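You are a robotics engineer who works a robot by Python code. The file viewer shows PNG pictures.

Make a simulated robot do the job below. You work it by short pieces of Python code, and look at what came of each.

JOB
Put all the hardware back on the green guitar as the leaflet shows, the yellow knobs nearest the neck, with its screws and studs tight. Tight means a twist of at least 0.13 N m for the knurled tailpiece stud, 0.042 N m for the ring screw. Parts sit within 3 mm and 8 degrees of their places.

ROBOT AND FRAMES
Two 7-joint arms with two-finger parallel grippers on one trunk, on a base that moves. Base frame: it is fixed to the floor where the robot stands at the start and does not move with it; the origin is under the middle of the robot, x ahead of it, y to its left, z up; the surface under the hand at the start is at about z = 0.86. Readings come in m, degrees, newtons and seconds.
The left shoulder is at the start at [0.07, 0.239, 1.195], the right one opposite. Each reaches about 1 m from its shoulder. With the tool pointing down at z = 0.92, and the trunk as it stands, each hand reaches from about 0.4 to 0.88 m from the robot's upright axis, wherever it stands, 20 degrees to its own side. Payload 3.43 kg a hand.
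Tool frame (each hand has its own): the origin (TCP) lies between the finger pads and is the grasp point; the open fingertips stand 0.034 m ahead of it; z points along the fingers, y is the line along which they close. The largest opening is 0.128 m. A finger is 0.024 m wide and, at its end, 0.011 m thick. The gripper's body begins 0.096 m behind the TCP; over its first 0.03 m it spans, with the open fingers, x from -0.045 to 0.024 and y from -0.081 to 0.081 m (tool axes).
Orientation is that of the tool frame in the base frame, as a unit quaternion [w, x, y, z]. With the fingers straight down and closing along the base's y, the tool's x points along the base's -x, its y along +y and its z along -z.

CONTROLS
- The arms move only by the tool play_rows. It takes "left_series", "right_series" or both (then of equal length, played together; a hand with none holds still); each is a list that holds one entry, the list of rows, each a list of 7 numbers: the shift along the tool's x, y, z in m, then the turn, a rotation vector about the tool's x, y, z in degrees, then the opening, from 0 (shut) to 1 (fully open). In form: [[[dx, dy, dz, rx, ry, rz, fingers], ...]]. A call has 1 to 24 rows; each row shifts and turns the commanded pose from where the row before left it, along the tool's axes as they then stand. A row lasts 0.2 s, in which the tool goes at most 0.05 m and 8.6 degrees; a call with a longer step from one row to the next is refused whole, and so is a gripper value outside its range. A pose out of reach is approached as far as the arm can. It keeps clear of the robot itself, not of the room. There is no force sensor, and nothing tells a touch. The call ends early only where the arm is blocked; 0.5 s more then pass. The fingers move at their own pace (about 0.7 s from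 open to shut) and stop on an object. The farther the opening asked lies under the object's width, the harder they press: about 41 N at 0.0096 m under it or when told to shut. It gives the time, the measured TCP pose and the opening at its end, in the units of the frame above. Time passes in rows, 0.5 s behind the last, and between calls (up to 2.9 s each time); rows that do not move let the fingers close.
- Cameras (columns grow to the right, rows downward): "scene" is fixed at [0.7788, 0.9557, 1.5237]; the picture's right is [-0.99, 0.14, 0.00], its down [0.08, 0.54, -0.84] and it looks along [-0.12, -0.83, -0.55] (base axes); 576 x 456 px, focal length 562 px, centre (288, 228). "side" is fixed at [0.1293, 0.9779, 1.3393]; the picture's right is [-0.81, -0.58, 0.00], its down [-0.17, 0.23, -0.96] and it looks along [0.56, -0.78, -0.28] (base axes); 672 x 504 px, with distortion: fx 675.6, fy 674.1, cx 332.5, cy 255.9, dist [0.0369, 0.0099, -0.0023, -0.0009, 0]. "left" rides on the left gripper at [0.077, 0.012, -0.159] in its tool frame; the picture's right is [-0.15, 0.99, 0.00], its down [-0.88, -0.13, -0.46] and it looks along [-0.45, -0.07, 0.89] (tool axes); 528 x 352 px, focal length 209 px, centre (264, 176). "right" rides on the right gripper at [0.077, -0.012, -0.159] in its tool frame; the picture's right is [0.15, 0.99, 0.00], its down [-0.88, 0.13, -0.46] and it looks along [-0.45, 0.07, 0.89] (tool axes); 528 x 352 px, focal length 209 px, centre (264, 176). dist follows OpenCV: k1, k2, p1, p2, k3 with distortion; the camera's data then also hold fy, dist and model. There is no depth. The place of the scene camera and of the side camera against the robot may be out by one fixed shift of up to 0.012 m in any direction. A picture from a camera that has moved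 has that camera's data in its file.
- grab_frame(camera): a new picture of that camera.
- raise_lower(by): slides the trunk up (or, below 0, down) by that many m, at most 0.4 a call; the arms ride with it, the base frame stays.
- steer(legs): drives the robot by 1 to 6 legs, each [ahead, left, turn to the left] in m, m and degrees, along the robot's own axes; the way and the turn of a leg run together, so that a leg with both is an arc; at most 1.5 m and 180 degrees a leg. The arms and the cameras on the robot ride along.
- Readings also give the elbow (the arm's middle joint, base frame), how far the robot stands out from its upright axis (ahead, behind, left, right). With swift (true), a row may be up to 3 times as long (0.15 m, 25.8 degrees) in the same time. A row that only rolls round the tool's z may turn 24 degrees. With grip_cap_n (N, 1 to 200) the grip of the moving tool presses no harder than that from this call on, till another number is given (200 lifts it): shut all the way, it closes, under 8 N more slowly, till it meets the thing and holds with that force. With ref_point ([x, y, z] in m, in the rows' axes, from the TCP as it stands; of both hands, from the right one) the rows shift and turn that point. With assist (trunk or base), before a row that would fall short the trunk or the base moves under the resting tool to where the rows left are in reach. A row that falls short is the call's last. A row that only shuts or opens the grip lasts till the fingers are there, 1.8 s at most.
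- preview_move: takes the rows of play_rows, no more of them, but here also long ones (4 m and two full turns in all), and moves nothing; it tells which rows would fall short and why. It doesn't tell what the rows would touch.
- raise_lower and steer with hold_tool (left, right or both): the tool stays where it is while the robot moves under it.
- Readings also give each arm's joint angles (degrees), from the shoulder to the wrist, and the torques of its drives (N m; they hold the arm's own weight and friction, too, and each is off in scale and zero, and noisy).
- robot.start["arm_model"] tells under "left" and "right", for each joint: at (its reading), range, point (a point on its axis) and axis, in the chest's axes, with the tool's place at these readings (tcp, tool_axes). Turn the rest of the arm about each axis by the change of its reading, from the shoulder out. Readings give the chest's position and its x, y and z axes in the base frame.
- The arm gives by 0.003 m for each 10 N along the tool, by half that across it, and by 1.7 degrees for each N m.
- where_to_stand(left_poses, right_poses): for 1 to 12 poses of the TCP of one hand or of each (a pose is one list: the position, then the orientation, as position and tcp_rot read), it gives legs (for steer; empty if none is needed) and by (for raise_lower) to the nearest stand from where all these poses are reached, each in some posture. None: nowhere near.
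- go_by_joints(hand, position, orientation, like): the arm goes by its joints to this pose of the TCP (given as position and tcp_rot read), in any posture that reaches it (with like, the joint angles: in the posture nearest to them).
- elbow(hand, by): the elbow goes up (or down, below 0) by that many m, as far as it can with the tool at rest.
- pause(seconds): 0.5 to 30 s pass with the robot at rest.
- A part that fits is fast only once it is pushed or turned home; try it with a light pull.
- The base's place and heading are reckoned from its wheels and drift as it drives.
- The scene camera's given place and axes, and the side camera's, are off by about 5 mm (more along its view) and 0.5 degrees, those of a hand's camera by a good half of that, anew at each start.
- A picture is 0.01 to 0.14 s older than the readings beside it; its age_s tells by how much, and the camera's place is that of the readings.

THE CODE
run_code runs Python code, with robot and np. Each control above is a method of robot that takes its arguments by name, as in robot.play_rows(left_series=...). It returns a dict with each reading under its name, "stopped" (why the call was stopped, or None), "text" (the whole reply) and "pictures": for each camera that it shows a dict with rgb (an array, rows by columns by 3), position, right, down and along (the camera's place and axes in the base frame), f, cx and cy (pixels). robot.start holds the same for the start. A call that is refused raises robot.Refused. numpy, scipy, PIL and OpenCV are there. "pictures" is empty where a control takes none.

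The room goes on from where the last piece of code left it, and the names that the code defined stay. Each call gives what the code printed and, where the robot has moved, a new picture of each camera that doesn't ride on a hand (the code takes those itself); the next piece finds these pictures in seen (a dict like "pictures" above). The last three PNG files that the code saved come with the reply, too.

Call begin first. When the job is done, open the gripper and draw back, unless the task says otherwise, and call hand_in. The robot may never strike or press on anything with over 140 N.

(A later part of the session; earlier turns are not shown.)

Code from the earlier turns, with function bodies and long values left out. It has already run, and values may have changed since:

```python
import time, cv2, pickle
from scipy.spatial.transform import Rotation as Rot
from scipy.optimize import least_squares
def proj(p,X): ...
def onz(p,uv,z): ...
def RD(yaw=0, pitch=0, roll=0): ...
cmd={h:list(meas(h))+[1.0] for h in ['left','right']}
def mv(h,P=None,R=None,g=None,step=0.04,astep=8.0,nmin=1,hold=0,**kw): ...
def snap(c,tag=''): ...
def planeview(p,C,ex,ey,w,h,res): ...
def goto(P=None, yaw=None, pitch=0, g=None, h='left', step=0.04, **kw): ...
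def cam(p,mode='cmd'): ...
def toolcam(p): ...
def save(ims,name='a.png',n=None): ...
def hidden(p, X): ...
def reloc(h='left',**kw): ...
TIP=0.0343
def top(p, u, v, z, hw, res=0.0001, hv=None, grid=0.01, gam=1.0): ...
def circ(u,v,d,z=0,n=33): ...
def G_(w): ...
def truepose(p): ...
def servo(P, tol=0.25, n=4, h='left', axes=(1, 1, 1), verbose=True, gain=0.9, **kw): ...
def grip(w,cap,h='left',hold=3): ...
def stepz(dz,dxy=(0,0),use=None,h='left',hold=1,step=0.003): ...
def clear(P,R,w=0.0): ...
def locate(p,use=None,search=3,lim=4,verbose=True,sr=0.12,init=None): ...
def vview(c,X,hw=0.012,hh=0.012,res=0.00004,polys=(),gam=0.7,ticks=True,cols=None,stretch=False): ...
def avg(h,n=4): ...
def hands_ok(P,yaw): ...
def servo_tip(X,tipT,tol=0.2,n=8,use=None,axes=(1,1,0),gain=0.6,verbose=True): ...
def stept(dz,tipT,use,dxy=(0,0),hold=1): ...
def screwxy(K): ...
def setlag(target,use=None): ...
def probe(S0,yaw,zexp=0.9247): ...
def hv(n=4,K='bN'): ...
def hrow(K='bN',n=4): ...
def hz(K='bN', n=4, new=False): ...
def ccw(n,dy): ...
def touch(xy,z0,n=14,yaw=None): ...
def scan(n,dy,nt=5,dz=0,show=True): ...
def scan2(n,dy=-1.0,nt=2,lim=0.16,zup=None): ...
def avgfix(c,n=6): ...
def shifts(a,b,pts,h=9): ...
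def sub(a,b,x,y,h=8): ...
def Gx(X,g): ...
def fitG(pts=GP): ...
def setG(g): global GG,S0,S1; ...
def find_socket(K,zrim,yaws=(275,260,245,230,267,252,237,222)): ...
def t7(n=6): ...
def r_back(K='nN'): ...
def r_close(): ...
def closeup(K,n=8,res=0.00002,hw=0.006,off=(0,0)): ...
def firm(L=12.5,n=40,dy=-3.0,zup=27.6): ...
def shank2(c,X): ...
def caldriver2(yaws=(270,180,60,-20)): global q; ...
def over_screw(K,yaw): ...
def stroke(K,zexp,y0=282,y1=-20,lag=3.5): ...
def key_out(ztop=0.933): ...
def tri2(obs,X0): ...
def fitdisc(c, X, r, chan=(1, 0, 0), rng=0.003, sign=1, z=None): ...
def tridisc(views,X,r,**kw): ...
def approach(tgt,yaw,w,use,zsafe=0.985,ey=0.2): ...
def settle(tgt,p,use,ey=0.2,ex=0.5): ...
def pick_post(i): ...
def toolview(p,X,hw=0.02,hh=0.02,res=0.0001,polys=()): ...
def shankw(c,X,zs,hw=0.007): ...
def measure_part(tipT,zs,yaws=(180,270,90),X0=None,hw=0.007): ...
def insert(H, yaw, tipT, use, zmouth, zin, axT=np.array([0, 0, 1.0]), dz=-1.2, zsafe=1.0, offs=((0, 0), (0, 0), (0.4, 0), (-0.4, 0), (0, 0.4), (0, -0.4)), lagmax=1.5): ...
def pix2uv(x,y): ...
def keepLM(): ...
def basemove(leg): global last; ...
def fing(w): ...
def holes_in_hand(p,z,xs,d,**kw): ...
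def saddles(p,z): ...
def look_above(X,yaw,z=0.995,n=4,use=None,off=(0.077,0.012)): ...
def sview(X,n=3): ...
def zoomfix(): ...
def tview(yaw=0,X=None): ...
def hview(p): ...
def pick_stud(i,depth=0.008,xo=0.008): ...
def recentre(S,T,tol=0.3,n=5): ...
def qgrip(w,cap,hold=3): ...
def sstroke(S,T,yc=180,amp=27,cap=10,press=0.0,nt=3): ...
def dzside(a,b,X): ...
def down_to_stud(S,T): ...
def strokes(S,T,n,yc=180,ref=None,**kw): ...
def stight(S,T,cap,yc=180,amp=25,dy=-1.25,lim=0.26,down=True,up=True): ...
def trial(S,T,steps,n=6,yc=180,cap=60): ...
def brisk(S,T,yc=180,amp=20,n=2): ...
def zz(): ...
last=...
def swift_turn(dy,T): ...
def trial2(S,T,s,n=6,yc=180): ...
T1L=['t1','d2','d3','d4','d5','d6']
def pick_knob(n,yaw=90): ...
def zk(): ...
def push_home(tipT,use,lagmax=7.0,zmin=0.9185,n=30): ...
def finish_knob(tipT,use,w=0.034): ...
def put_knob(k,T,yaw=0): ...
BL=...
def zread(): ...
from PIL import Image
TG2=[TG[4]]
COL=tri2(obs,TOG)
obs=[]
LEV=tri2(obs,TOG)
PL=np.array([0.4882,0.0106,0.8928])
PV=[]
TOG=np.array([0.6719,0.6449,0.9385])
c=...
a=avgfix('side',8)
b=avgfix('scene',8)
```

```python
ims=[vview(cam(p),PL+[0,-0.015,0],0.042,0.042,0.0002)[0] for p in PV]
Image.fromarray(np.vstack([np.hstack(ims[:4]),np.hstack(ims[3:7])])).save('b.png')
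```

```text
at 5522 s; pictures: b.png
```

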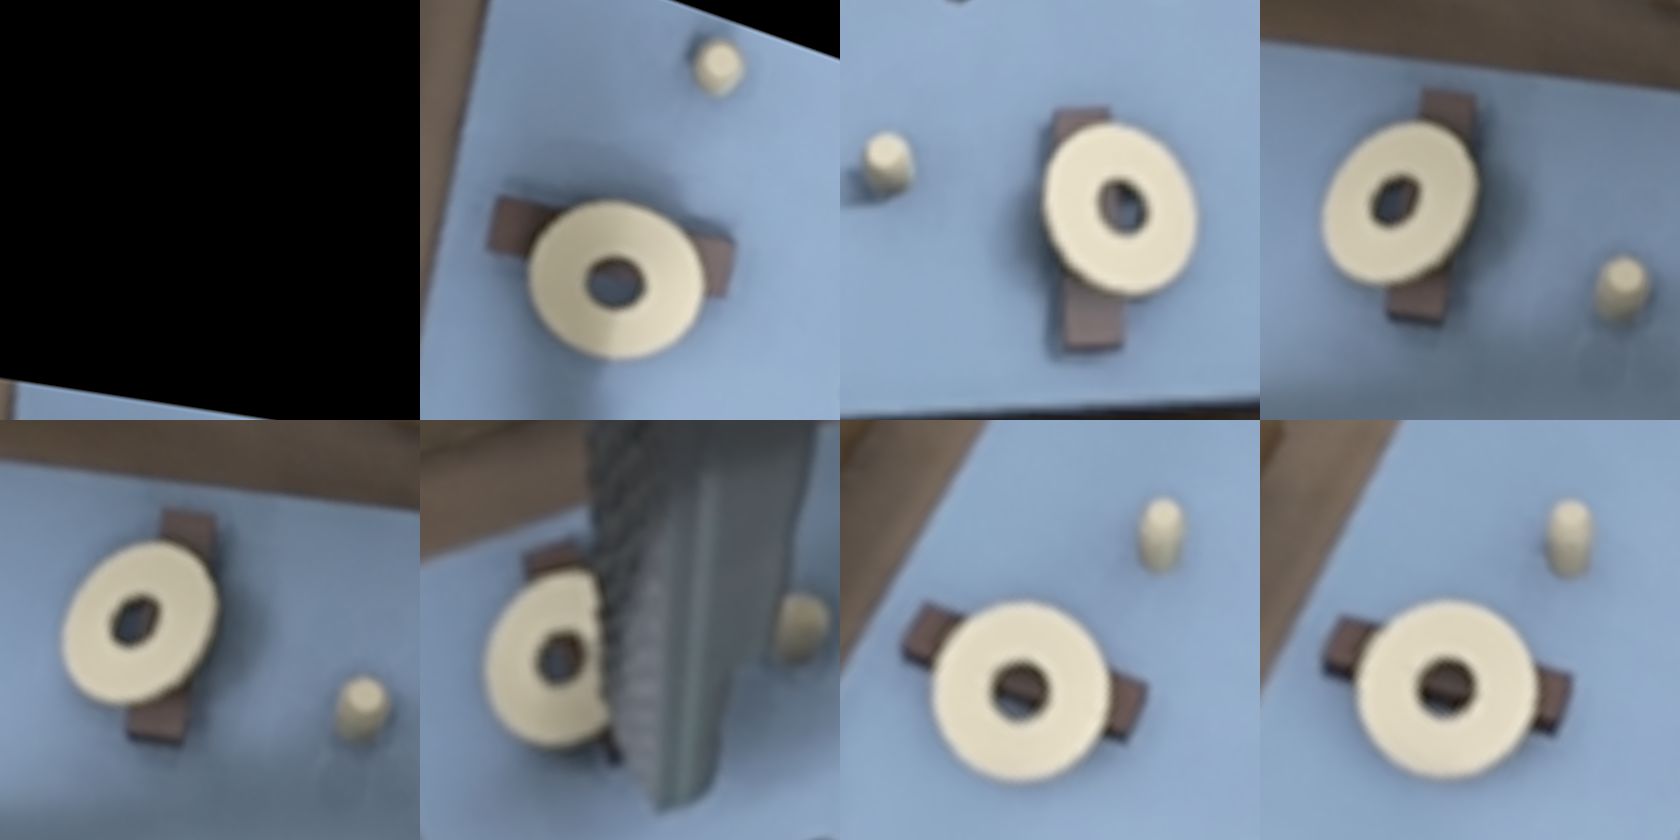

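```python
def plate_axes(a,b):
    R=Rot.from_rotvec([a,b,0],degrees=True).as_matrix(); return R[:,0],R[:,1],R[:,2]
def fitplate(views,x0,chan=(1,0,-0.8),iters=3,verbose=True):
    x=np.array(x0,float)
    for it in range(iters):
        obs=[]
        for p in views:
            c=cam(p) if 'cmd' in p else p; e1,e2,n=plate_axes(x[3],x[4]); C=x[:3]*1e-3; g=cv2.GaussianBlur(c['rgb'].astype(np.float32)@np.array(chan,np.float32),(0,0),0.5)
            for k,(r,sg) in enumerate(((x[5],1),(x[6],-1))):
                for t in np.radians(np.arange(0,360,8 if k==0 else 20)):
                    d=np.cos(t)*e1+np.sin(t)*e2; rr=r+np.arange(-2.5,2.5,0.05); X=C+rr[:,None]*1e-3*d
                    if 'cmd' in p and hidden(p,X[50]): continue
                    uv=proj(c,X).astype(np.float32)-0.5
                    if uv.min()<2: continue
                    v=cv2.remap(g,uv[None,:,0],uv[None,:,1],cv2.INTER_CUBIC)[0]; dv=-sg*np.gradient(cv2.GaussianBlur(v[None],(0,0),5)[0]); i=np.argmax(dv)
                    if 8<i<len(rr)-8 and dv[i]>0.5: obs.append((c['position'],X[i]-c['position'],k))
        O=np.array([o[0] for o in obs]); D=np.array([o[1] for o in obs]); K=np.array([o[2] for o in obs])
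        def res(x):
            e1,e2,n=plate_axes(x[3],x[4]); C=x[:3]*1e-3; t=((C-O)@n)/(D@n); X=O+D*t[:,None]; return np.linalg.norm(X-C,axis=1)*1e3-np.where(K==0,x[5],x[6])
        s=least_squares(res,x,loss='cauchy',f_scale=0.25); x=s.x
    if verbose: print(x.round(2),len(obs),np.median(np.abs(s.fun)).round(2))
    return x
PX=fitplate(PV[1:],[488.2,10.6,892.8,-30,0,17.5,6],chan=(0.7,0.3,-0.3))
PX2=fitplate(PV[1:],[488.2,10.6,892.8,-30,0,17.5,6],chan=(1,0,-0.8))
def circ3(C,e1,e2,r): t=np.linspace(0,2*np.pi,60); return C+r*(np.cos(t)[:,None]*e1+np.sin(t)[:,None]*e2)
e1,e2,nP=plate_axes(*PX[3:5]); C=PX[:3]*1e-3
ims=[];VV=[]
for p in (PV[1],PV[2],PV[3],PV[5],PV[6]):
    im,v=vview(cam(p),C,0.03,0.03,0.0001,polys=[circ3(C,e1,e2,PX[5]*1e-3),circ3(C,e1,e2,PX[6]*1e-3)]); ims.append(im); VV.append(v)
s0=robot.start['pictures']['side']['rgb']
ims.append(cv2.resize(s0[295:355,510:570],(600,600),interpolation=cv2.INTER_CUBIC))
Image.fromarray(np.vstack([np.hstack(ims[:3]),np.hstack(ims[3:])])).save('b.png')
```

```text
[488.18  10.36 892.22 -26.13  -0.63  17.35   5.85] 349 0.19
[488.23  10.33 892.12 -26.01  -0.26  17.42   5.74] 349 0.21
at 5522 s; pictures: b.png
```

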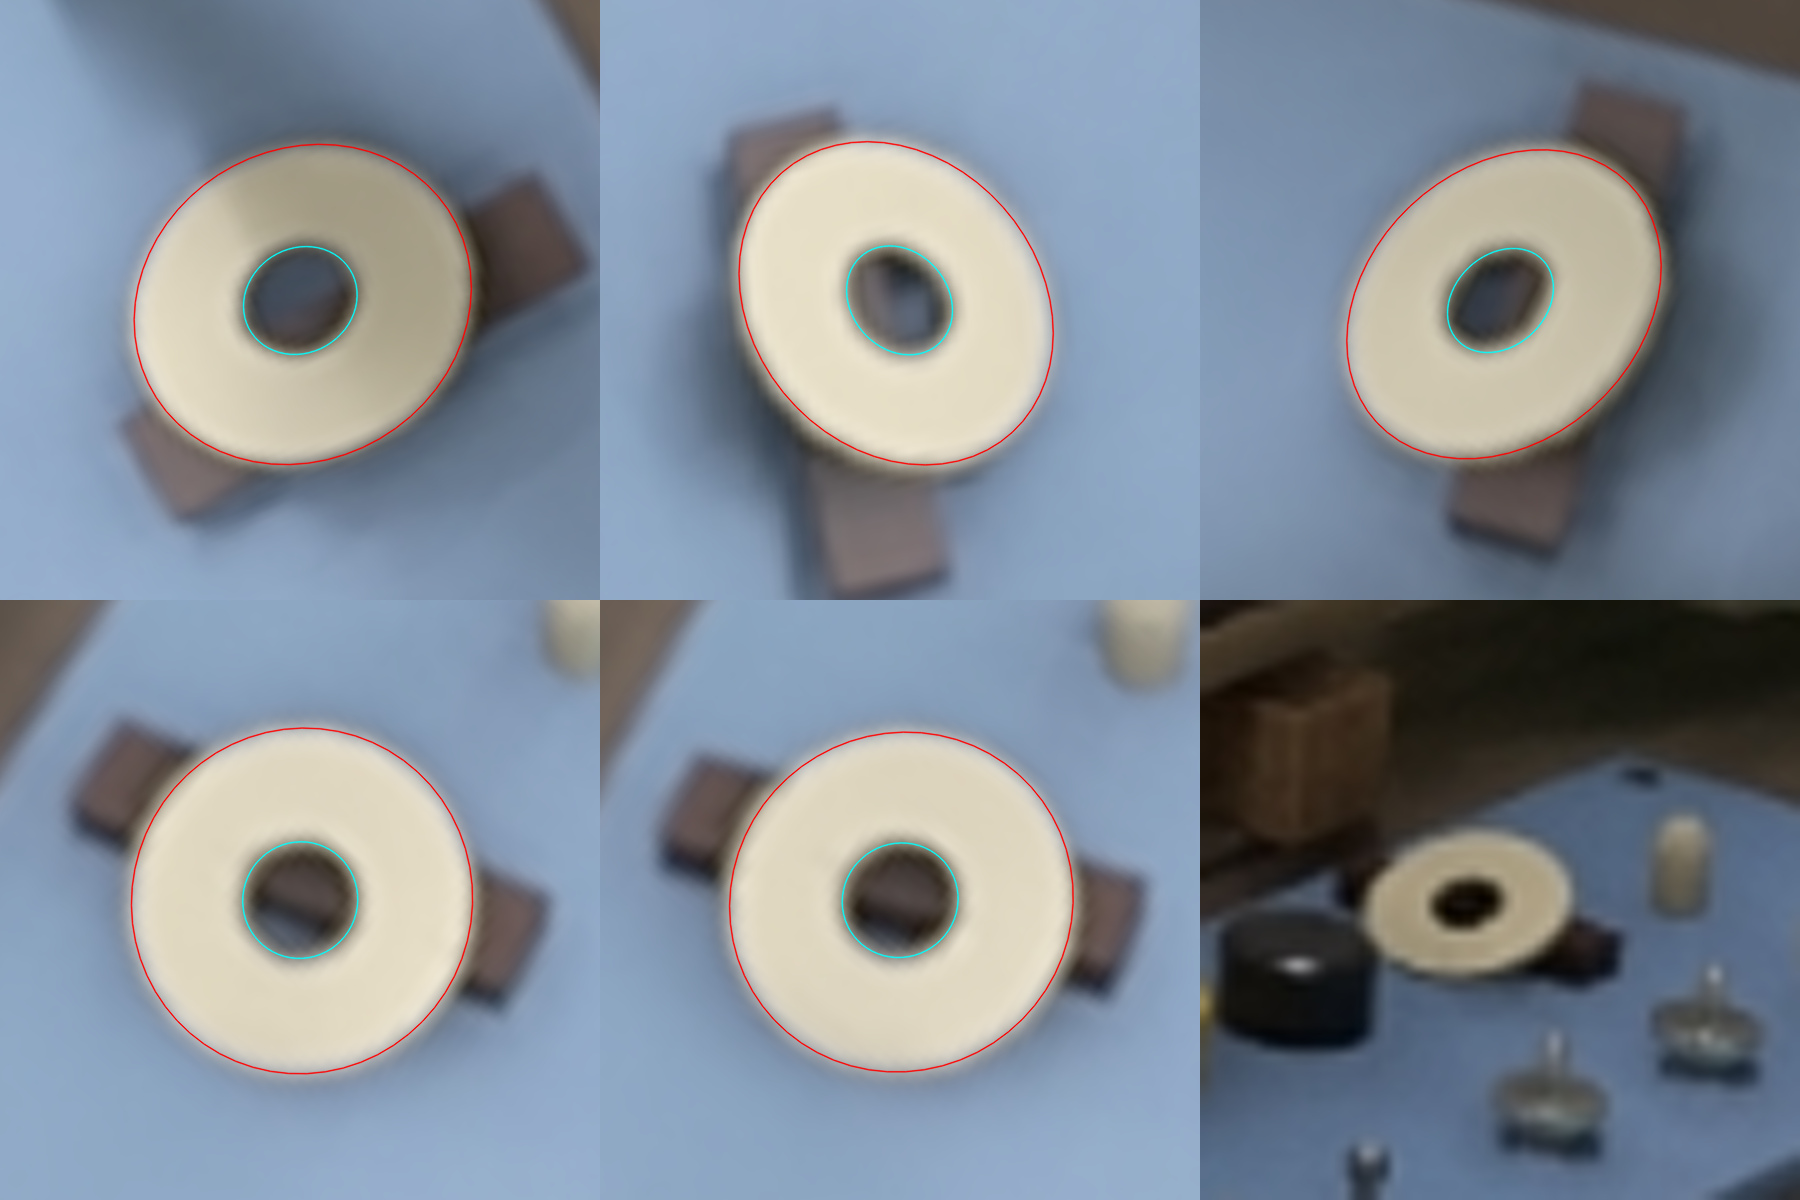

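```python
pts={0:[(533,173),(586,265),(122,425),(180,523)],1:[(127,130),(236,106),(233,592),(345,568)],2:[(383,80),(486,103),(252,507),(362,537)],3:[(125,118),(70,200),(550,303),(503,393)],4:[(103,153),(60,238),(545,278),(512,372)]}
for z in (0.8906,):
    for i,l in pts.items(): print(i,[ (onz(VV[i],np.array(q,float),z)[:2]*1000).round(1).tolist() for q in l])
cor=[np.array([0.513,0.009]),np.array([0.513,-0.003]),np.array([0.463,0.009]),np.array([0.463,-0.003])]
ST=[]
for k in cor:
    obs=[(VV[i],np.array(min(l,key=lambda q:np.linalg.norm(onz(VV[i],np.array(q,float),0.8906)[:2]-k)),float)) for i,l in pts.items()]
    ST.append(tri2(obs,np.r_[k,0.89])); print(ST[-1])
TP=np.array([0.476,-0.035,0.8826])
ims=[];VT=[]
for p in (PV[1],PV[2],PV[3],PV[5],PV[6]):
    im,v=vview(cam(p),TP+[0,0,0.009],0.012,0.016,0.00007,polys=[[TP,TP+[0,0,0.018]],circ(TP[0],TP[1],0.010,TP[2])]); ims.append(im); VT.append(v)
save(ims)
```

```text
0 [[514.9, 9.1], [514.6, -1.6], [466.4, 9.0], [466.2, -2.5]]
1 [[465.9, -2.5], [465.9, 9.0], [515.1, -2.9], [515.3, 8.3]]
2 [[515.3, 9.3], [515.7, -1.7], [466.5, 8.8], [466.6, -2.3]]
3 [[514.5, -2.1], [515.0, 9.3], [465.8, -1.1], [465.9, 10.3]]
4 [[514.5, -1.9], [514.4, 10.0], [466.2, -1.8], [465.9, 10.5]]
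res [ 1.8   0.25  5.94 -1.29  2.59  5.78  0.45  1.56 -2.5  -4.4 ]
[0.5152 0.009  0.8897]
res [ 4.5   2.77  7.33 -3.8   1.4   7.88 -2.66 -1.32 -2.82 -2.26]
[ 0.5149 -0.0021  0.8906]
res [-1.58 -1.57  3.07  6.13 -4.45  6.18  1.13 -3.8  -0.08 -3.72]
[0.4662 0.0092 0.8893]
res [-1.51 -2.5   3.74  4.03 -2.12  5.95  0.21 -7.43  0.79  0.1 ]
[ 0.4662 -0.0022  0.89  ]
at 5522 s; pictures: a.png
```

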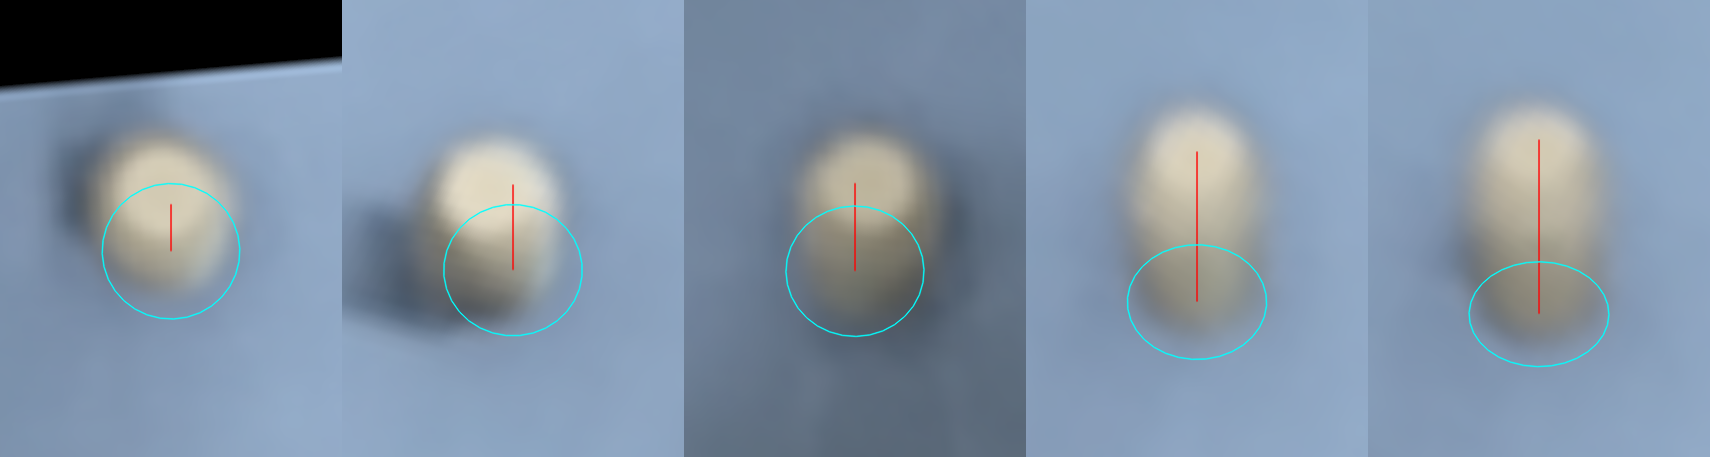

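```python
c=cmd['left'][0]; goto([c[0],c[1],0.985],g=0.0); grip(0,20)
goto([0.488,0.0025,0.985],0); goto([0.488,0.0025,0.915+TIP],step=0.01); p=reloc(use=T1L)
p=servo([0.488,0.0025,0.904+TIP],n=4,tol=0.4,use=T1L,gain=0.8)
FT=np.array([0,0,TIP]); S=[p]
for k in range(12):
    p=stept(-1.3,FT,T1L,dxy=(0,-0.25)); S.append(p)
    if p['lag'][2]>1.8 or p['tip'][2]<0.8915: break
save([vview(cam(p),np.array([0.488,0.005,0.892]),0.028,0.025,0.00014)[0] for p in (S[0],S[4],S[-2],S[-1])])
```

```text
width 0.0003
dev [-0.12 -0.07  1.13  0.06  0.35  0.41] n 0 77 res  0.08 []
servo e [  0.11   0.1  -12.12] rot [0.07 0.36 0.41]
servo e [ 0.18 -0.1  -1.89] rot [0.12 0.29 0.39]
servo e [-0.03 -0.36 -1.12] rot [0.06 0.32 0.39]
servo e [-0.24  0.71  0.65] rot [0.08 0.32 0.4 ]
tip [0.488  0.0019 0.9024] lag [-0.06 -0.03 -0.3 ] w 0.0003
tip [0.4881 0.0019 0.9013] lag [ 0.04  0.25 -0.09] w 0.0003
tip [0.4881 0.002  0.8994] lag [ 0.05  0.63 -0.69] w 0.0003
tip [0.4881 0.002  0.8984] lag [ 0.05  0.92 -0.39] w 0.0003
tip [0.4883 0.0011 0.8973] lag [ 0.21  0.23 -0.18] w 0.0003
tip [0.4883 0.0012 0.8964] lag [0.22 0.54 0.21] w 0.0003
tip [0.4884 0.0012 0.8941] lag [ 0.31  0.84 -0.79] w 0.0003
tip [0.4885 0.0004 0.8936] lag [ 0.38  0.31 -0.02] w 0.0003
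tip [0.4885 0.0004 0.8935] lag [0.38 0.54 1.2 ] w 0.0003
tip [0.4885 0.0004 0.8935] lag [0.39 0.74 2.45] w 0.0003
at 5534 s; pictures: scene, side, a.png
```

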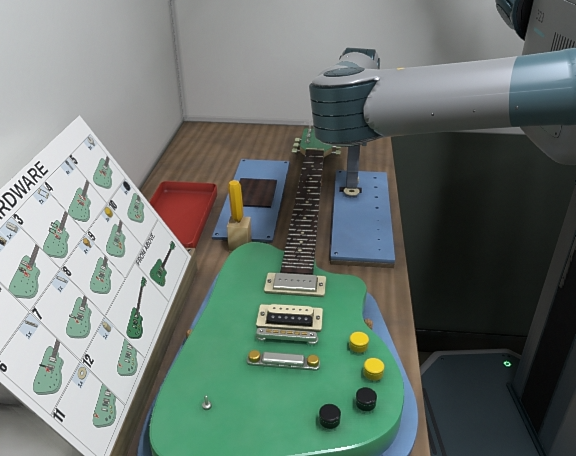

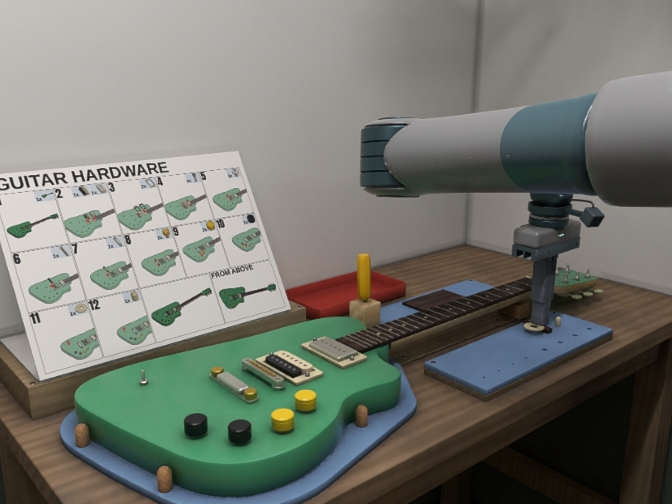

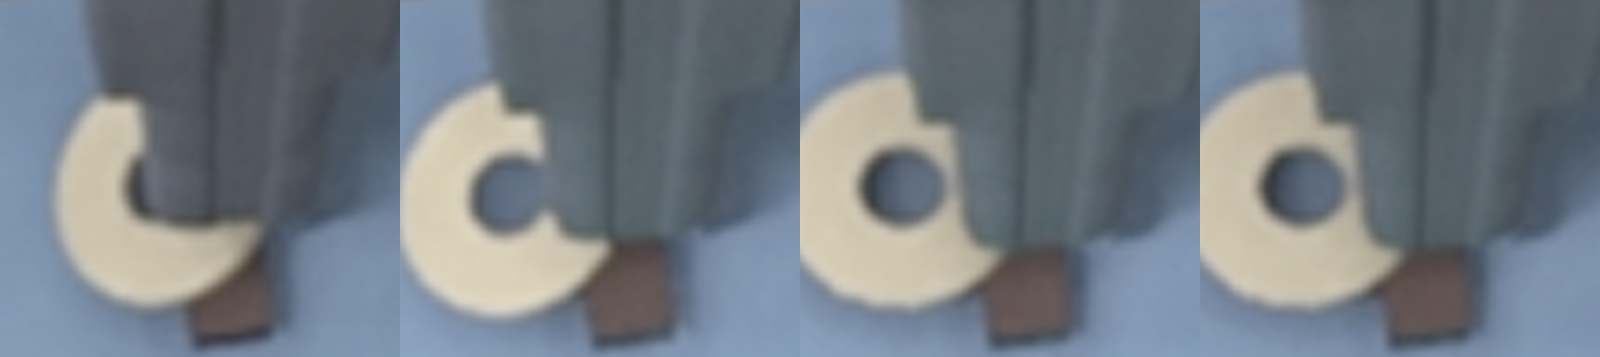

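```python
def holeat(p,X0,z=0.8930):
    f=fitdisc(cam(p),np.array([X0[0],X0[1],z]),0.0058,chan=(1,0,-0.5),sign=-1,rng=0.003); return f
f=holeat(S[-1],(0.488,0.019)); print(f); H0=f[0]
p=stept(0.9,FT,T1L); S=[p]
for k in range(4):
    p=stept(0,FT,T1L,dxy=(0,-1.6)); S.append(p); f=holeat(p,H0); print(f); H0=f[0]
save([top(p,0.488,0.008,0.893,0.03,0.00017) for p in S])
```

```text
(array([0.4879, 0.0187, 0.893 ]), np.float64(0.006012507415531046), np.float64(0.18884622789584293))
tip [0.4885 0.0004 0.8935] lag [0.37 0.75 1.57] w 0.0003
tip [ 0.4879 -0.0008  0.8935] lag [-0.17  1.12  1.55] w 0.0003
(array([0.4872, 0.0174, 0.893 ]), np.float64(0.005902903505706821), np.float64(0.17347083110173012))
tip [ 0.4883 -0.0021  0.8936] lag [0.22 1.48 1.65] w 0.0003
(array([0.4876, 0.0162, 0.893 ]), np.float64(0.0058987513362596215), np.float64(0.20611119175395887))
tip [ 0.4883 -0.0035  0.8935] lag [0.22 1.64 1.54] w 0.0003
(array([0.4876, 0.0149, 0.893 ]), np.float64(0.006009385077239473), np.float64(0.16805991529911601))
tip [ 0.489  -0.0057  0.8936] lag [0.91 1.07 1.63] w 0.0003
(array([0.4883, 0.0127, 0.893 ]), np.float64(0.0058995986472233745), np.float64(0.18553085184350193))
at 5537 s; pictures: scene, side, a.png
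```

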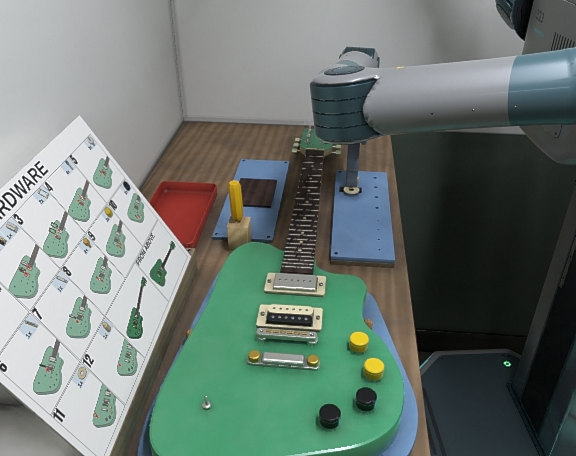

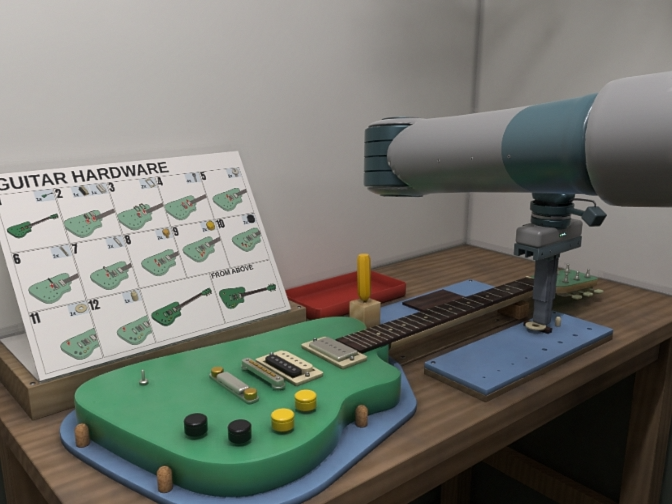

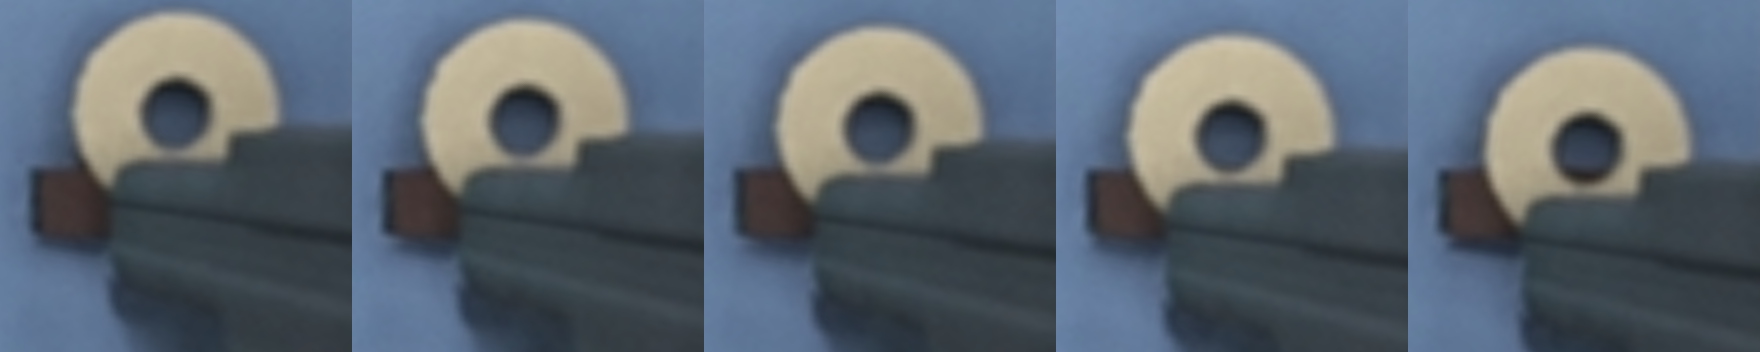

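```python
p=stept(0.3,FT,T1L); S=[p]
for k in range(5):
    p=stept(0,FT,T1L,dxy=(0,-1.3)); S.append(p); f=holeat(p,H0); print(f); H0=f[0]
    if H0[1]<0.0075 or p['tip'][2]<0.8930: break
p=stept(1.5,FT,T1L,dxy=(0,0.8)); p=stept(2,FT,T1L); S.append(p)
mv('left',cmd['left'][0]+[0,0,0.012],step=0.004,hold=1); p=snap('left'); locate(p,use=T1L); S.append(p)
save([top(p,0.488,0.004,0.893,0.03,0.00017) for p in S[-5:]])
```

```text
tip [ 0.489  -0.0058  0.8935] lag [0.94 0.92 1.24] w 0.0003
tip [ 0.4889 -0.0069  0.8935] lag [0.82 1.14 1.26] w 0.0003
(array([0.4883, 0.0114, 0.893 ]), np.float64(0.005846213610355875), np.float64(0.14859570438869207))
tip [ 0.4887 -0.0084  0.8935] lag [0.61 0.97 1.25] w 0.0003
(array([0.488, 0.01 , 0.893]), np.float64(0.0059304419541314326), np.float64(0.1693359435155921))
tip [ 0.4884 -0.0098  0.8935] lag [0.3  0.85 1.29] w 0.0003
(array([0.4879, 0.0085, 0.893 ]), np.float64(0.005847555510771319), np.float64(0.2221514377122209))
tip [ 0.4887 -0.0115  0.8934] lag [0.59 0.49 1.21] w 0.0003
(array([0.4884, 0.0069, 0.893 ]), np.float64(0.005965512530615561), np.float64(0.16320518468376521))
tip [ 0.4881 -0.0115  0.8936] lag [ 0.02 -0.33 -0.15] w 0.0003
tip [ 0.4883 -0.0104  0.8954] lag [ 0.23  0.81 -0.32] w 0.0003
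dev [-0.04  0.06 -0.33  0.09  0.33  0.41] n 0 68 res  0.08 []
at 5542 s; pictures: scene, side, a.png
```

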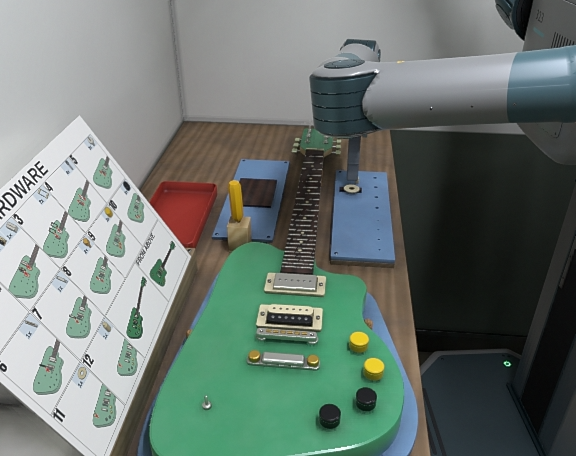

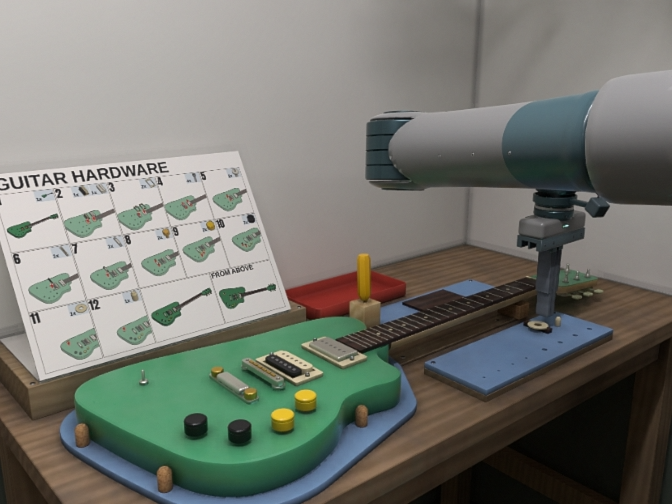

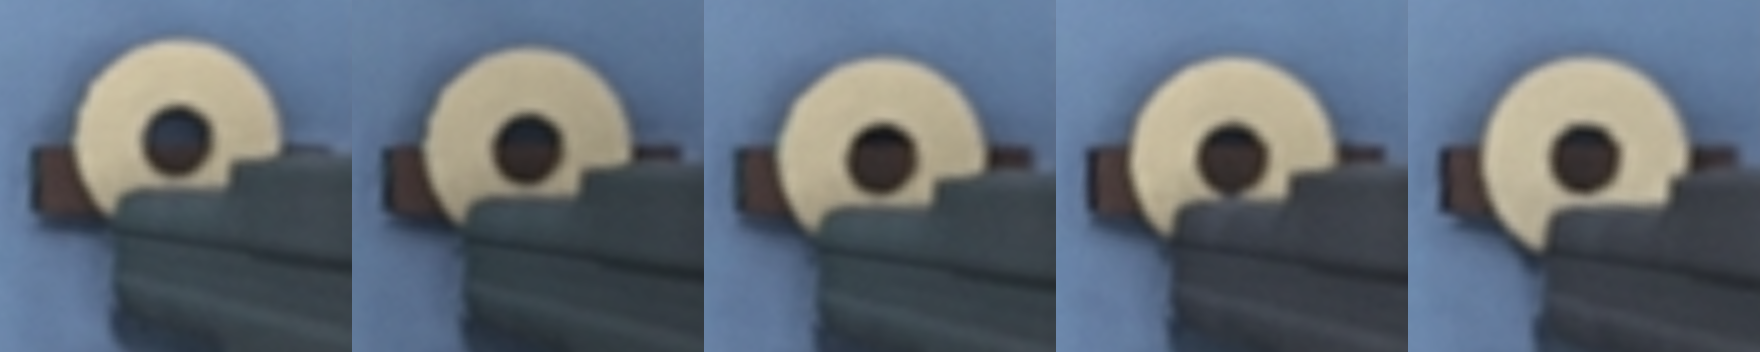

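```python
mv('left',cmd['left'][0]+[0,0.018,0.012],step=0.01); grip(0.041,25)
p=avg('left',4); locate(p,use=T1L); f=holeat(p,H0,0.8932); print(f); X=f[0]
tgt=np.array([X[0],X[1],0.8895+TIP])-RD(0)@np.array([0,-0.0004,0])
goto(tgt+[0,0,0.012],step=0.006); p=servo(tgt+[0,0,0.012],n=3,tol=0.5,use=T1L,gain=0.7)
p0=settle(tgt,p,T1L,ey=0.4,ex=0.5); p0=avg('left',3); locate(p0,use=T1L); print(truepose(p0)[0]-[0,0,TIP], holeat(p0,X,0.8932))
grip(0.02,20); pg=avg('left',4); locate(pg,use=T1L); f=holeat(pg,X,0.8932); Pg,Rg=truepose(pg); pT=Rg.T@(f[0]-Pg); print(f,pT*1000)
save([vview(cam(p),X,0.03,0.025,0.00012)[0] for p in (p0,pg)])
```

```text
width 0.0413
dev [ 0.28  0.73 -0.27  0.1   0.31  0.41] n 0 76 res  0.08 []
(array([0.488 , 0.0072, 0.8932]), np.float64(0.0059747138697119305), np.float64(0.19363727014894128))
servo e [-0.73 -0.47  0.39] rot [0.12 0.26 0.41]
servo e [ 0.   -0.62  0.56] rot [0.1  0.27 0.41]
servo e [-0.11  0.15  0.5 ] rot [0.11 0.27 0.42]
e [-0.01  0.04 -0.38] 0
dev [ 0.5   0.72 -0.78  0.13  0.24  0.4 ] n 0 65 res  0.07 []
[0.488  0.0075 0.8899] (array([0.488 , 0.007 , 0.8932]), np.float64(0.0060286843609212515), np.float64(0.1319617362604668))
width 0.0329
dev [-0.12  0.2  -0.81  0.18  0.29  0.42] n 0 66 res  0.06 []
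(array([0.4873, 0.0067, 0.8932]), np.float64(0.005980144257676347), np.float64(0.13698329835187328)) [-0.0801 -0.3885 30.9461]
at 5549 s; pictures: scene, side, a.png
```

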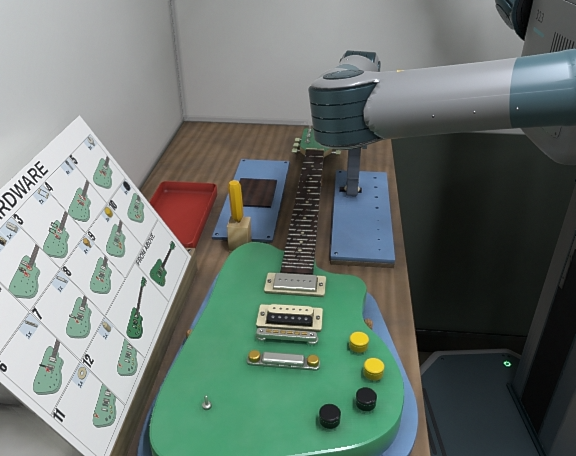

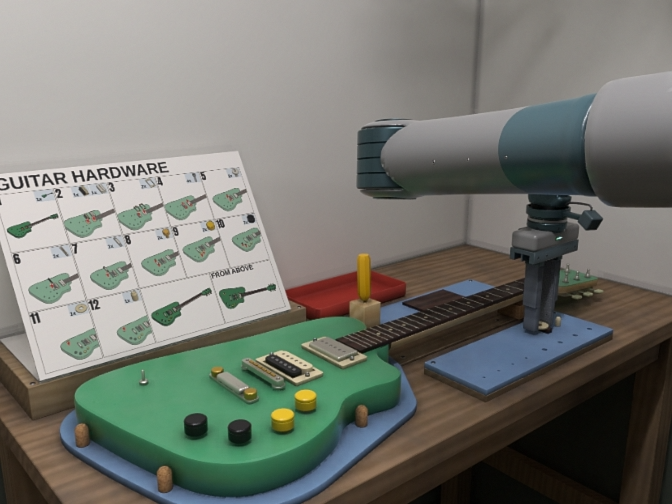

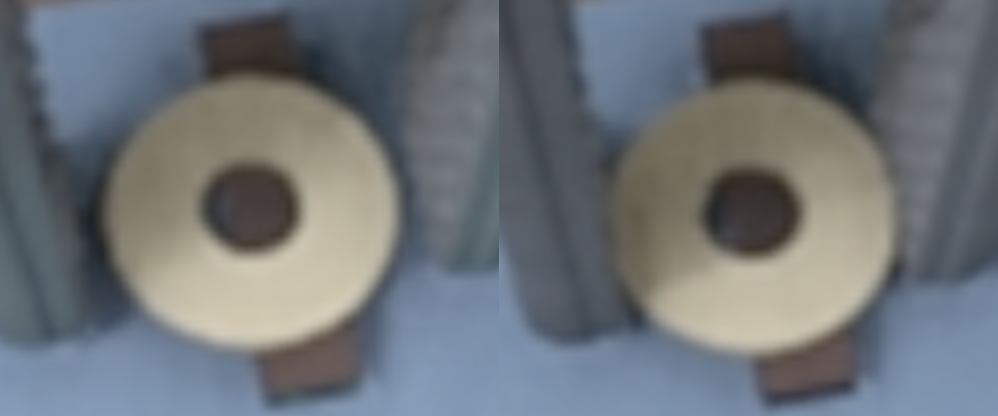

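```python
def inhand(p,z=0.031): 
    return fitplate([toolcam(p)],[0,-0.4,z*1000,0,0,17.3,6],verbose=False)
def tv(p,z=0.031):
    im=np.ascontiguousarray(planeview(toolcam(p),np.array([0,0,z]),np.array([1.,0,0]),np.array([0,1.,0]),0.05,0.05,0.000125)); 
    for r in (17.3,6): cv2.circle(im,(int(200+pT[0]*8000),int(200+pT[1]*8000)),int(r*8),(255,0,0),1)
    return im
S=[pg]
for dz in (2,4):
    p=stepz(dz,use=T1L); S.append(p)
if last['left_gripper_width']>0.03:
    mv('left',cmd['left'][0]+[0,0,0.02],step=0.005); mv('left',cmd['left'][0]+[0,0,0.04],step=0.015,hold=1); p=avg('left',4); S.append(p); print(last['left_gripper_width'])
save([tv(p) for p in S])
```

```text
cmd [0.4875 0.0068 0.927 ] true [0.4874 0.0071 0.9261] dev [-0.1   0.26 -0.9   0.2   0.26  0.43] w 0.0329
cmd [0.4875 0.0068 0.931 ] true [0.4875 0.0073 0.9295] dev [-0.03  0.51 -1.46  0.17  0.26  0.43] w 0.0329
0.0329
at 5553 s; pictures: scene, side, a.png
```

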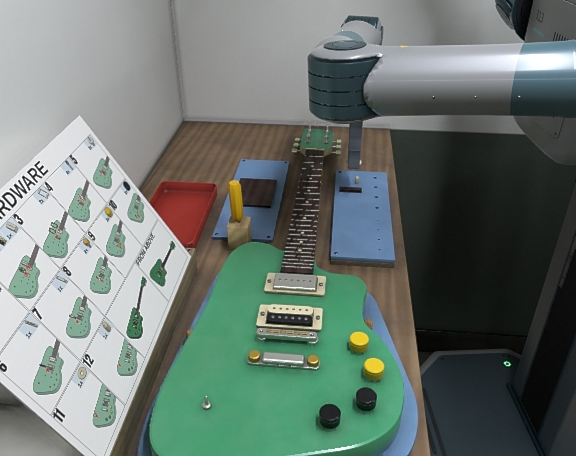

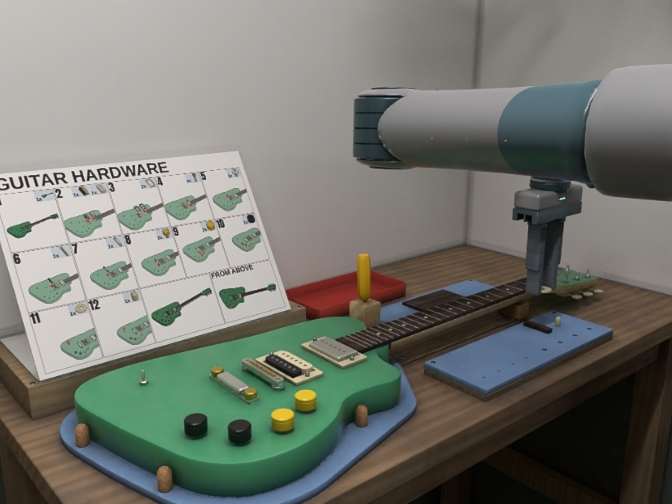

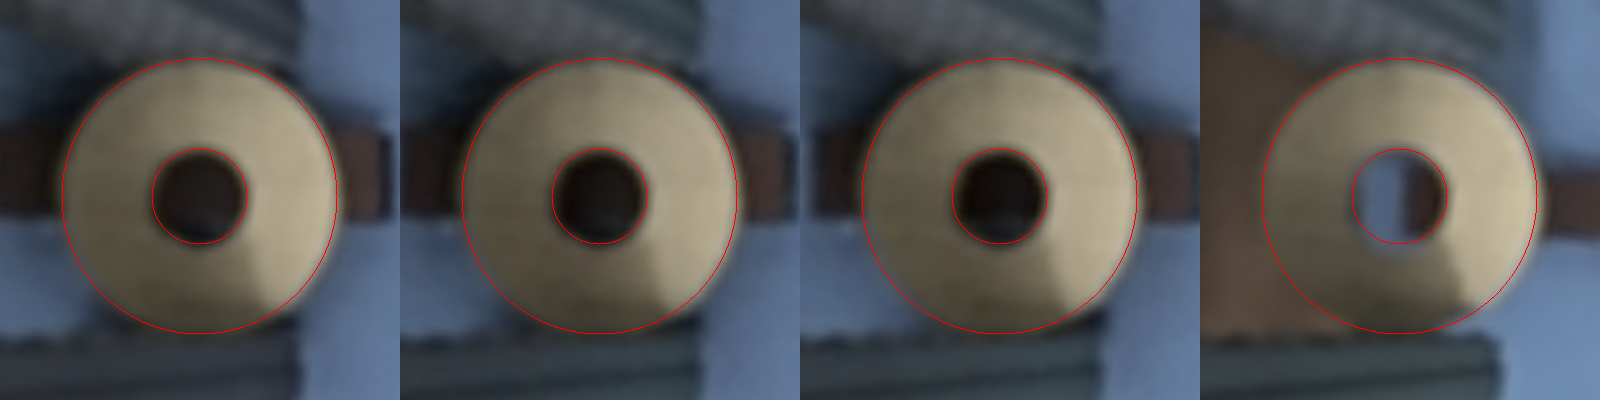

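```python
tipT=np.array([-0.0001,-0.0004,0.0333]); YT=8
c=cmd['left'][0]; goto([c[0],c[1],1.01],step=0.02); goto([0.50,0.40,1.01],YT,step=0.025); goto([TOG[0],TOG[1],1.005],YT,step=0.025); mv('left',hold=1)
p=reloc(); print(last['left_gripper_width'])
mv('left',np.array([TOG[0],TOG[1],0.948])-RD(YT)@tipT,step=0.008,hold=1); p=reloc()
p=servo_tip([TOG[0],TOG[1],0.946],tipT,use=BL,axes=(1,1,1),tol=0.4,n=5); S=[p]
for k in range(4): p=stept(-4,tipT,BL); S.append(p)
p=servo_tip([TOG[0],TOG[1],0.946],tipT,use=BL,tol=0.25,n=5)
p=avg('left',4); locate(p); S.append(p)
save([vview(cam(p),np.array([TOG[0],TOG[1],0.93]),0.022,0.022,0.0001,polys=[[TOG,TOG-[0,0,0.02]]])[0] for p in (S[0],S[2],S[-1])]+[np.uint8(cv2.resize(avgfix('scene',3)[375:430,180:235],(440,440),interpolation=cv2.INTER_CUBIC).clip(0,255))])
```

```text
dev [ 1.42  0.45 -2.99  0.1   0.28  0.35] n 12 0 res 0.09  []
0.0329
dev [-0.4   0.38 -0.03  0.11  0.3   0.34] n 12 0 res 0.13  []
[ 0.58 -0.46 -1.98] [ 0.28  0.56 -0.75] [ 0.13 -0.15 -0.45] [ 0.01 -0.34 -0.12] 
tip [0.6726 0.645  0.9422] lag [ 0.45 -0.25  0.1 ] w 0.0329
tip [0.672  0.6446 0.9381] lag [-0.06 -0.67  0.04] w 0.0329
tip [0.6722 0.6446 0.9348] lag [ 0.13 -0.67  0.76] w 0.0329
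tip [0.6721 0.6452 0.9305] lag [-0.02 -0.03  0.41] w 0.0329
[-0.18 -0.3   0.  ] [-0.56  0.58  0.  ] [ 0.29 -0.07  0.  ] [ 0.22 -0.06  0.  ] 
dev [ 0.03 -0.46 -0.1   0.08  0.31  0.35] n 12 0 res 0.12  []
at 5569 s; pictures: scene, side, a.png
```

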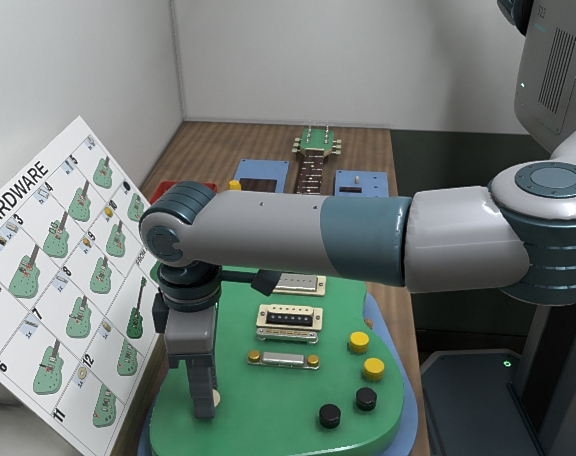

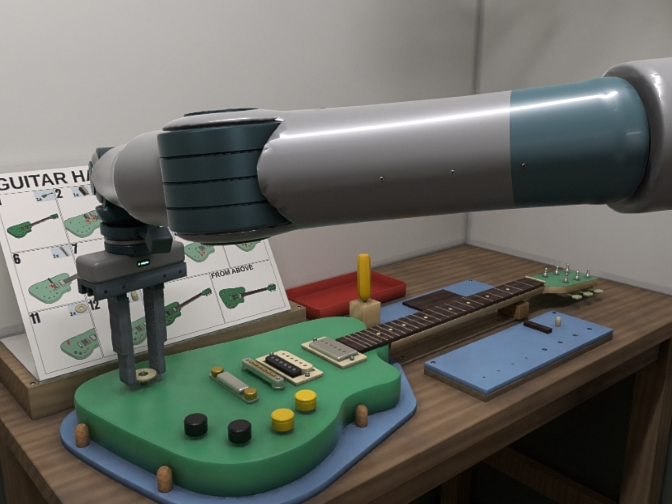

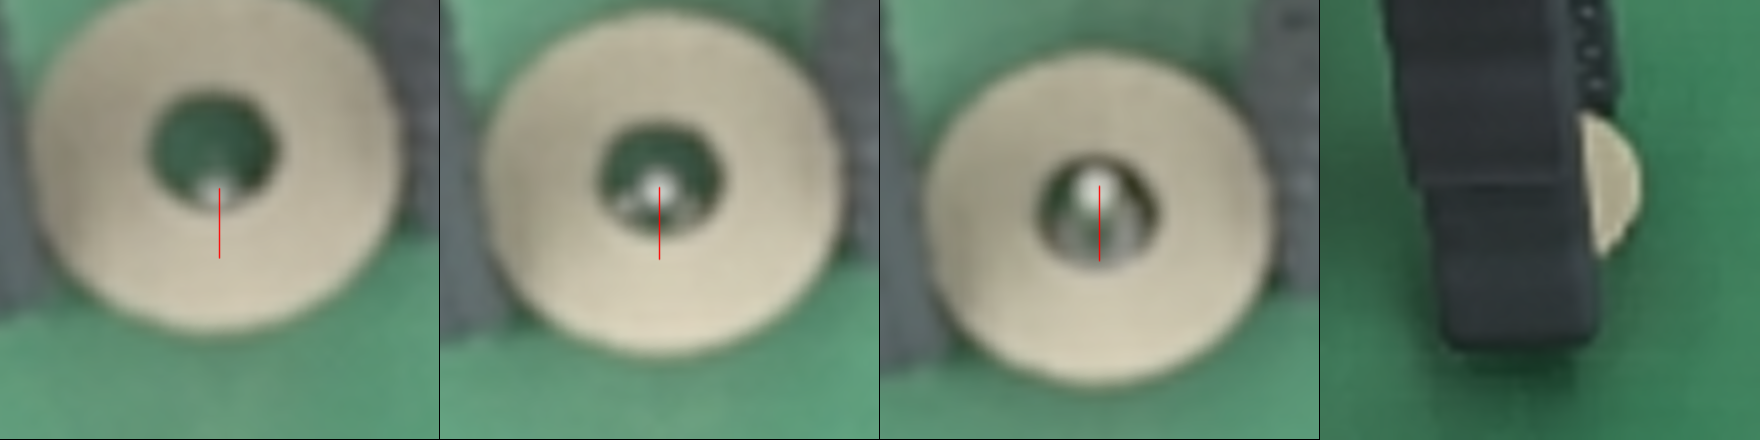

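```python
S=[]
p=stept(-3,tipT,BL); p=stept(-2.5,tipT,BL); p=servo_tip([TOG[0],TOG[1],0.946],tipT,use=BL,tol=0.2,n=6); S.append(p)
for k in range(10):
    p=stept(-1,tipT,BL); S.append(p)
    if p['lag'][2]>1.6: break
save([vview(cam(p),np.array([TOG[0],TOG[1],0.922]),0.022,0.022,0.0001,polys=[[TOG,TOG-[0,0,0.02]]])[0] for p in (S[0],S[-3],S[-1])]+[np.uint8(cv2.resize(avgfix('side',3)[350:405,115:170],(440,440),interpolation=cv2.INTER_CUBIC).clip(0,255))])
```

```text
tip [0.6719 0.6447 0.9274] lag [ 0.05 -0.7   0.33] w 0.0329
tip [0.6719 0.6447 0.9247] lag [ 0.03 -0.64  0.18] w 0.0329
[0.05 0.15 0.  ] 
tip [0.6713 0.6453 0.9239] lag [-0.48 -0.05  0.29] w 0.0329
tip [0.6715 0.6447 0.9231] lag [-0.34 -0.66  0.51] w 0.0329
tip [0.6717 0.6445 0.9218] lag [-0.12 -0.84  0.2 ] w 0.0329
tip [0.6719 0.6446 0.9216] lag [ 0.06 -0.78  0.99] w 0.0329
tip [0.6719 0.6454 0.9198] lag [ 0.12 -0.01  0.27] w 0.0329
tip [0.6716 0.6452 0.9194] lag [-0.2  -0.15  0.83] w 0.0329
tip [0.6714 0.6451 0.9191] lag [-0.41 -0.23  1.52] w 0.0329
tip [0.6715 0.6451 0.9192] lag [-0.29 -0.25  2.61] w 0.0329
at 5575 s; pictures: scene, side, a.png
```

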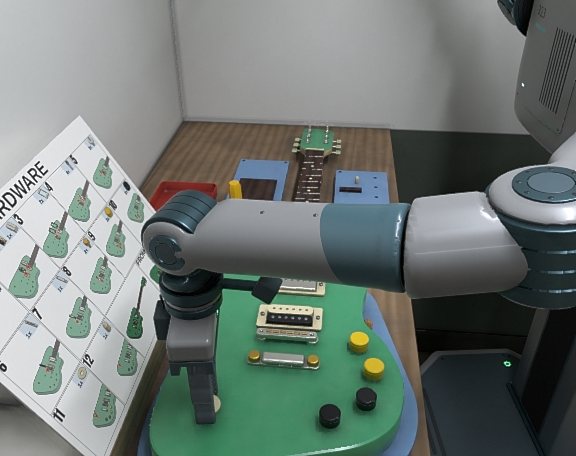

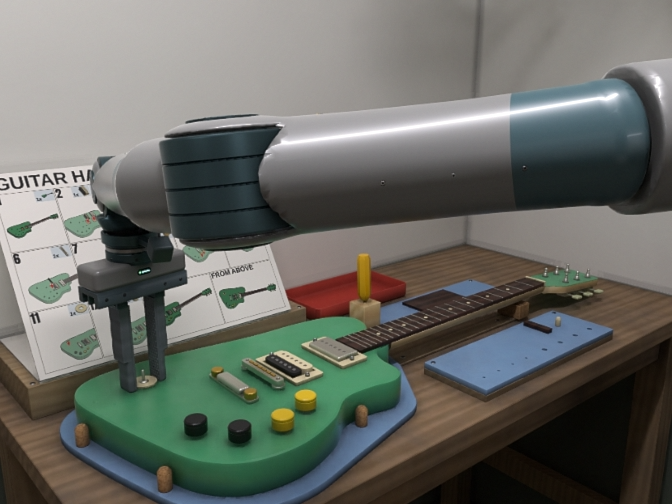

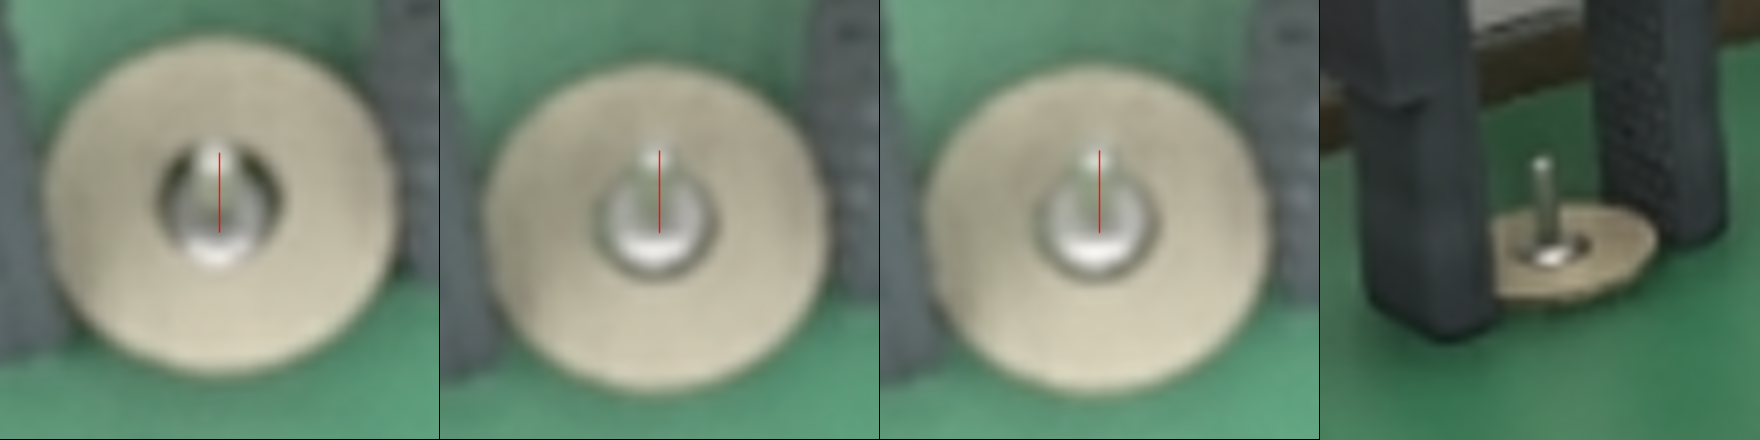

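```python
p=stept(2.0,tipT,BL); grip(0.041,20); mv('left',cmd['left'][0]+[0,0,0.007],step=0.004,hold=1); p1=avg('left',3); locate(p1,use=BL)
z1=np.uint8(cv2.resize(avgfix('side',3)[350:405,115:170],(440,440),interpolation=cv2.INTER_CUBIC).clip(0,255))
grip(0.018,20); FT=np.array([0,-0.0004,TIP]); p=servo_tip([TOG[0],TOG[1],0.925],FT,use=BL,tol=0.4,n=4,axes=(1,1,1))
for k in range(12):
    p=stept(-1.2,FT,BL)
    if p['lag'][2]>4: break
p2=p; p=stept(4,FT,BL); mv('left',cmd['left'][0]+[0,0,0.008],step=0.004); mv('left',cmd['left'][0]+[0,0,0.03],step=0.01,hold=1,g=G_(0.03)); p3=avg('left',4); locate(p3,use=BL)
save([vview(cam(p),np.array([TOG[0],TOG[1],0.922]),0.022,0.022,0.0001)[0] for p in (p1,p3)]+[z1,np.uint8(cv2.resize(avgfix('side',3)[350:405,115:170],(440,440),interpolation=cv2.INTER_CUBIC).clip(0,255))])
```

```text
tip [0.6713 0.6451 0.9191] lag [-0.49 -0.24  0.55] w 0.0329
width 0.041
dev [-0.1   0.06 -0.06  0.05  0.27  0.43] n 11 0 res 0.08  []
width 0.0175
[-0.3   0.    0.29] 
tip [0.6714 0.6456 0.9243] lag [-0.34  0.28  0.97] w 0.0175
tip [0.6717 0.6454 0.9225] lag [-0.03  0.05  0.36] w 0.0175
tip [0.6719 0.6453 0.9219] lag [ 0.13 -0.04  0.89] w 0.0175
tip [0.6716 0.6449 0.9209] lag [-0.11 -0.46  1.14] w 0.0174
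tip [0.6716 0.6447 0.9205] lag [-0.18 -0.66  1.9 ] w 0.0175
tip [0.6714 0.6447 0.9204] lag [-0.28 -0.7   3.02] w 0.0174
tip [0.6715 0.6446 0.9202] lag [-0.24 -0.78  4.02] w 0.0174
tip [0.6718 0.6448 0.9201] lag [ 0.03 -0.53 -0.03] w 0.0174
dev [ 0.07 -0.51  0.27 -0.01  0.35  0.37] n 12 0 res 0.13  []
at 5586 s; pictures: scene, side, a.png
```

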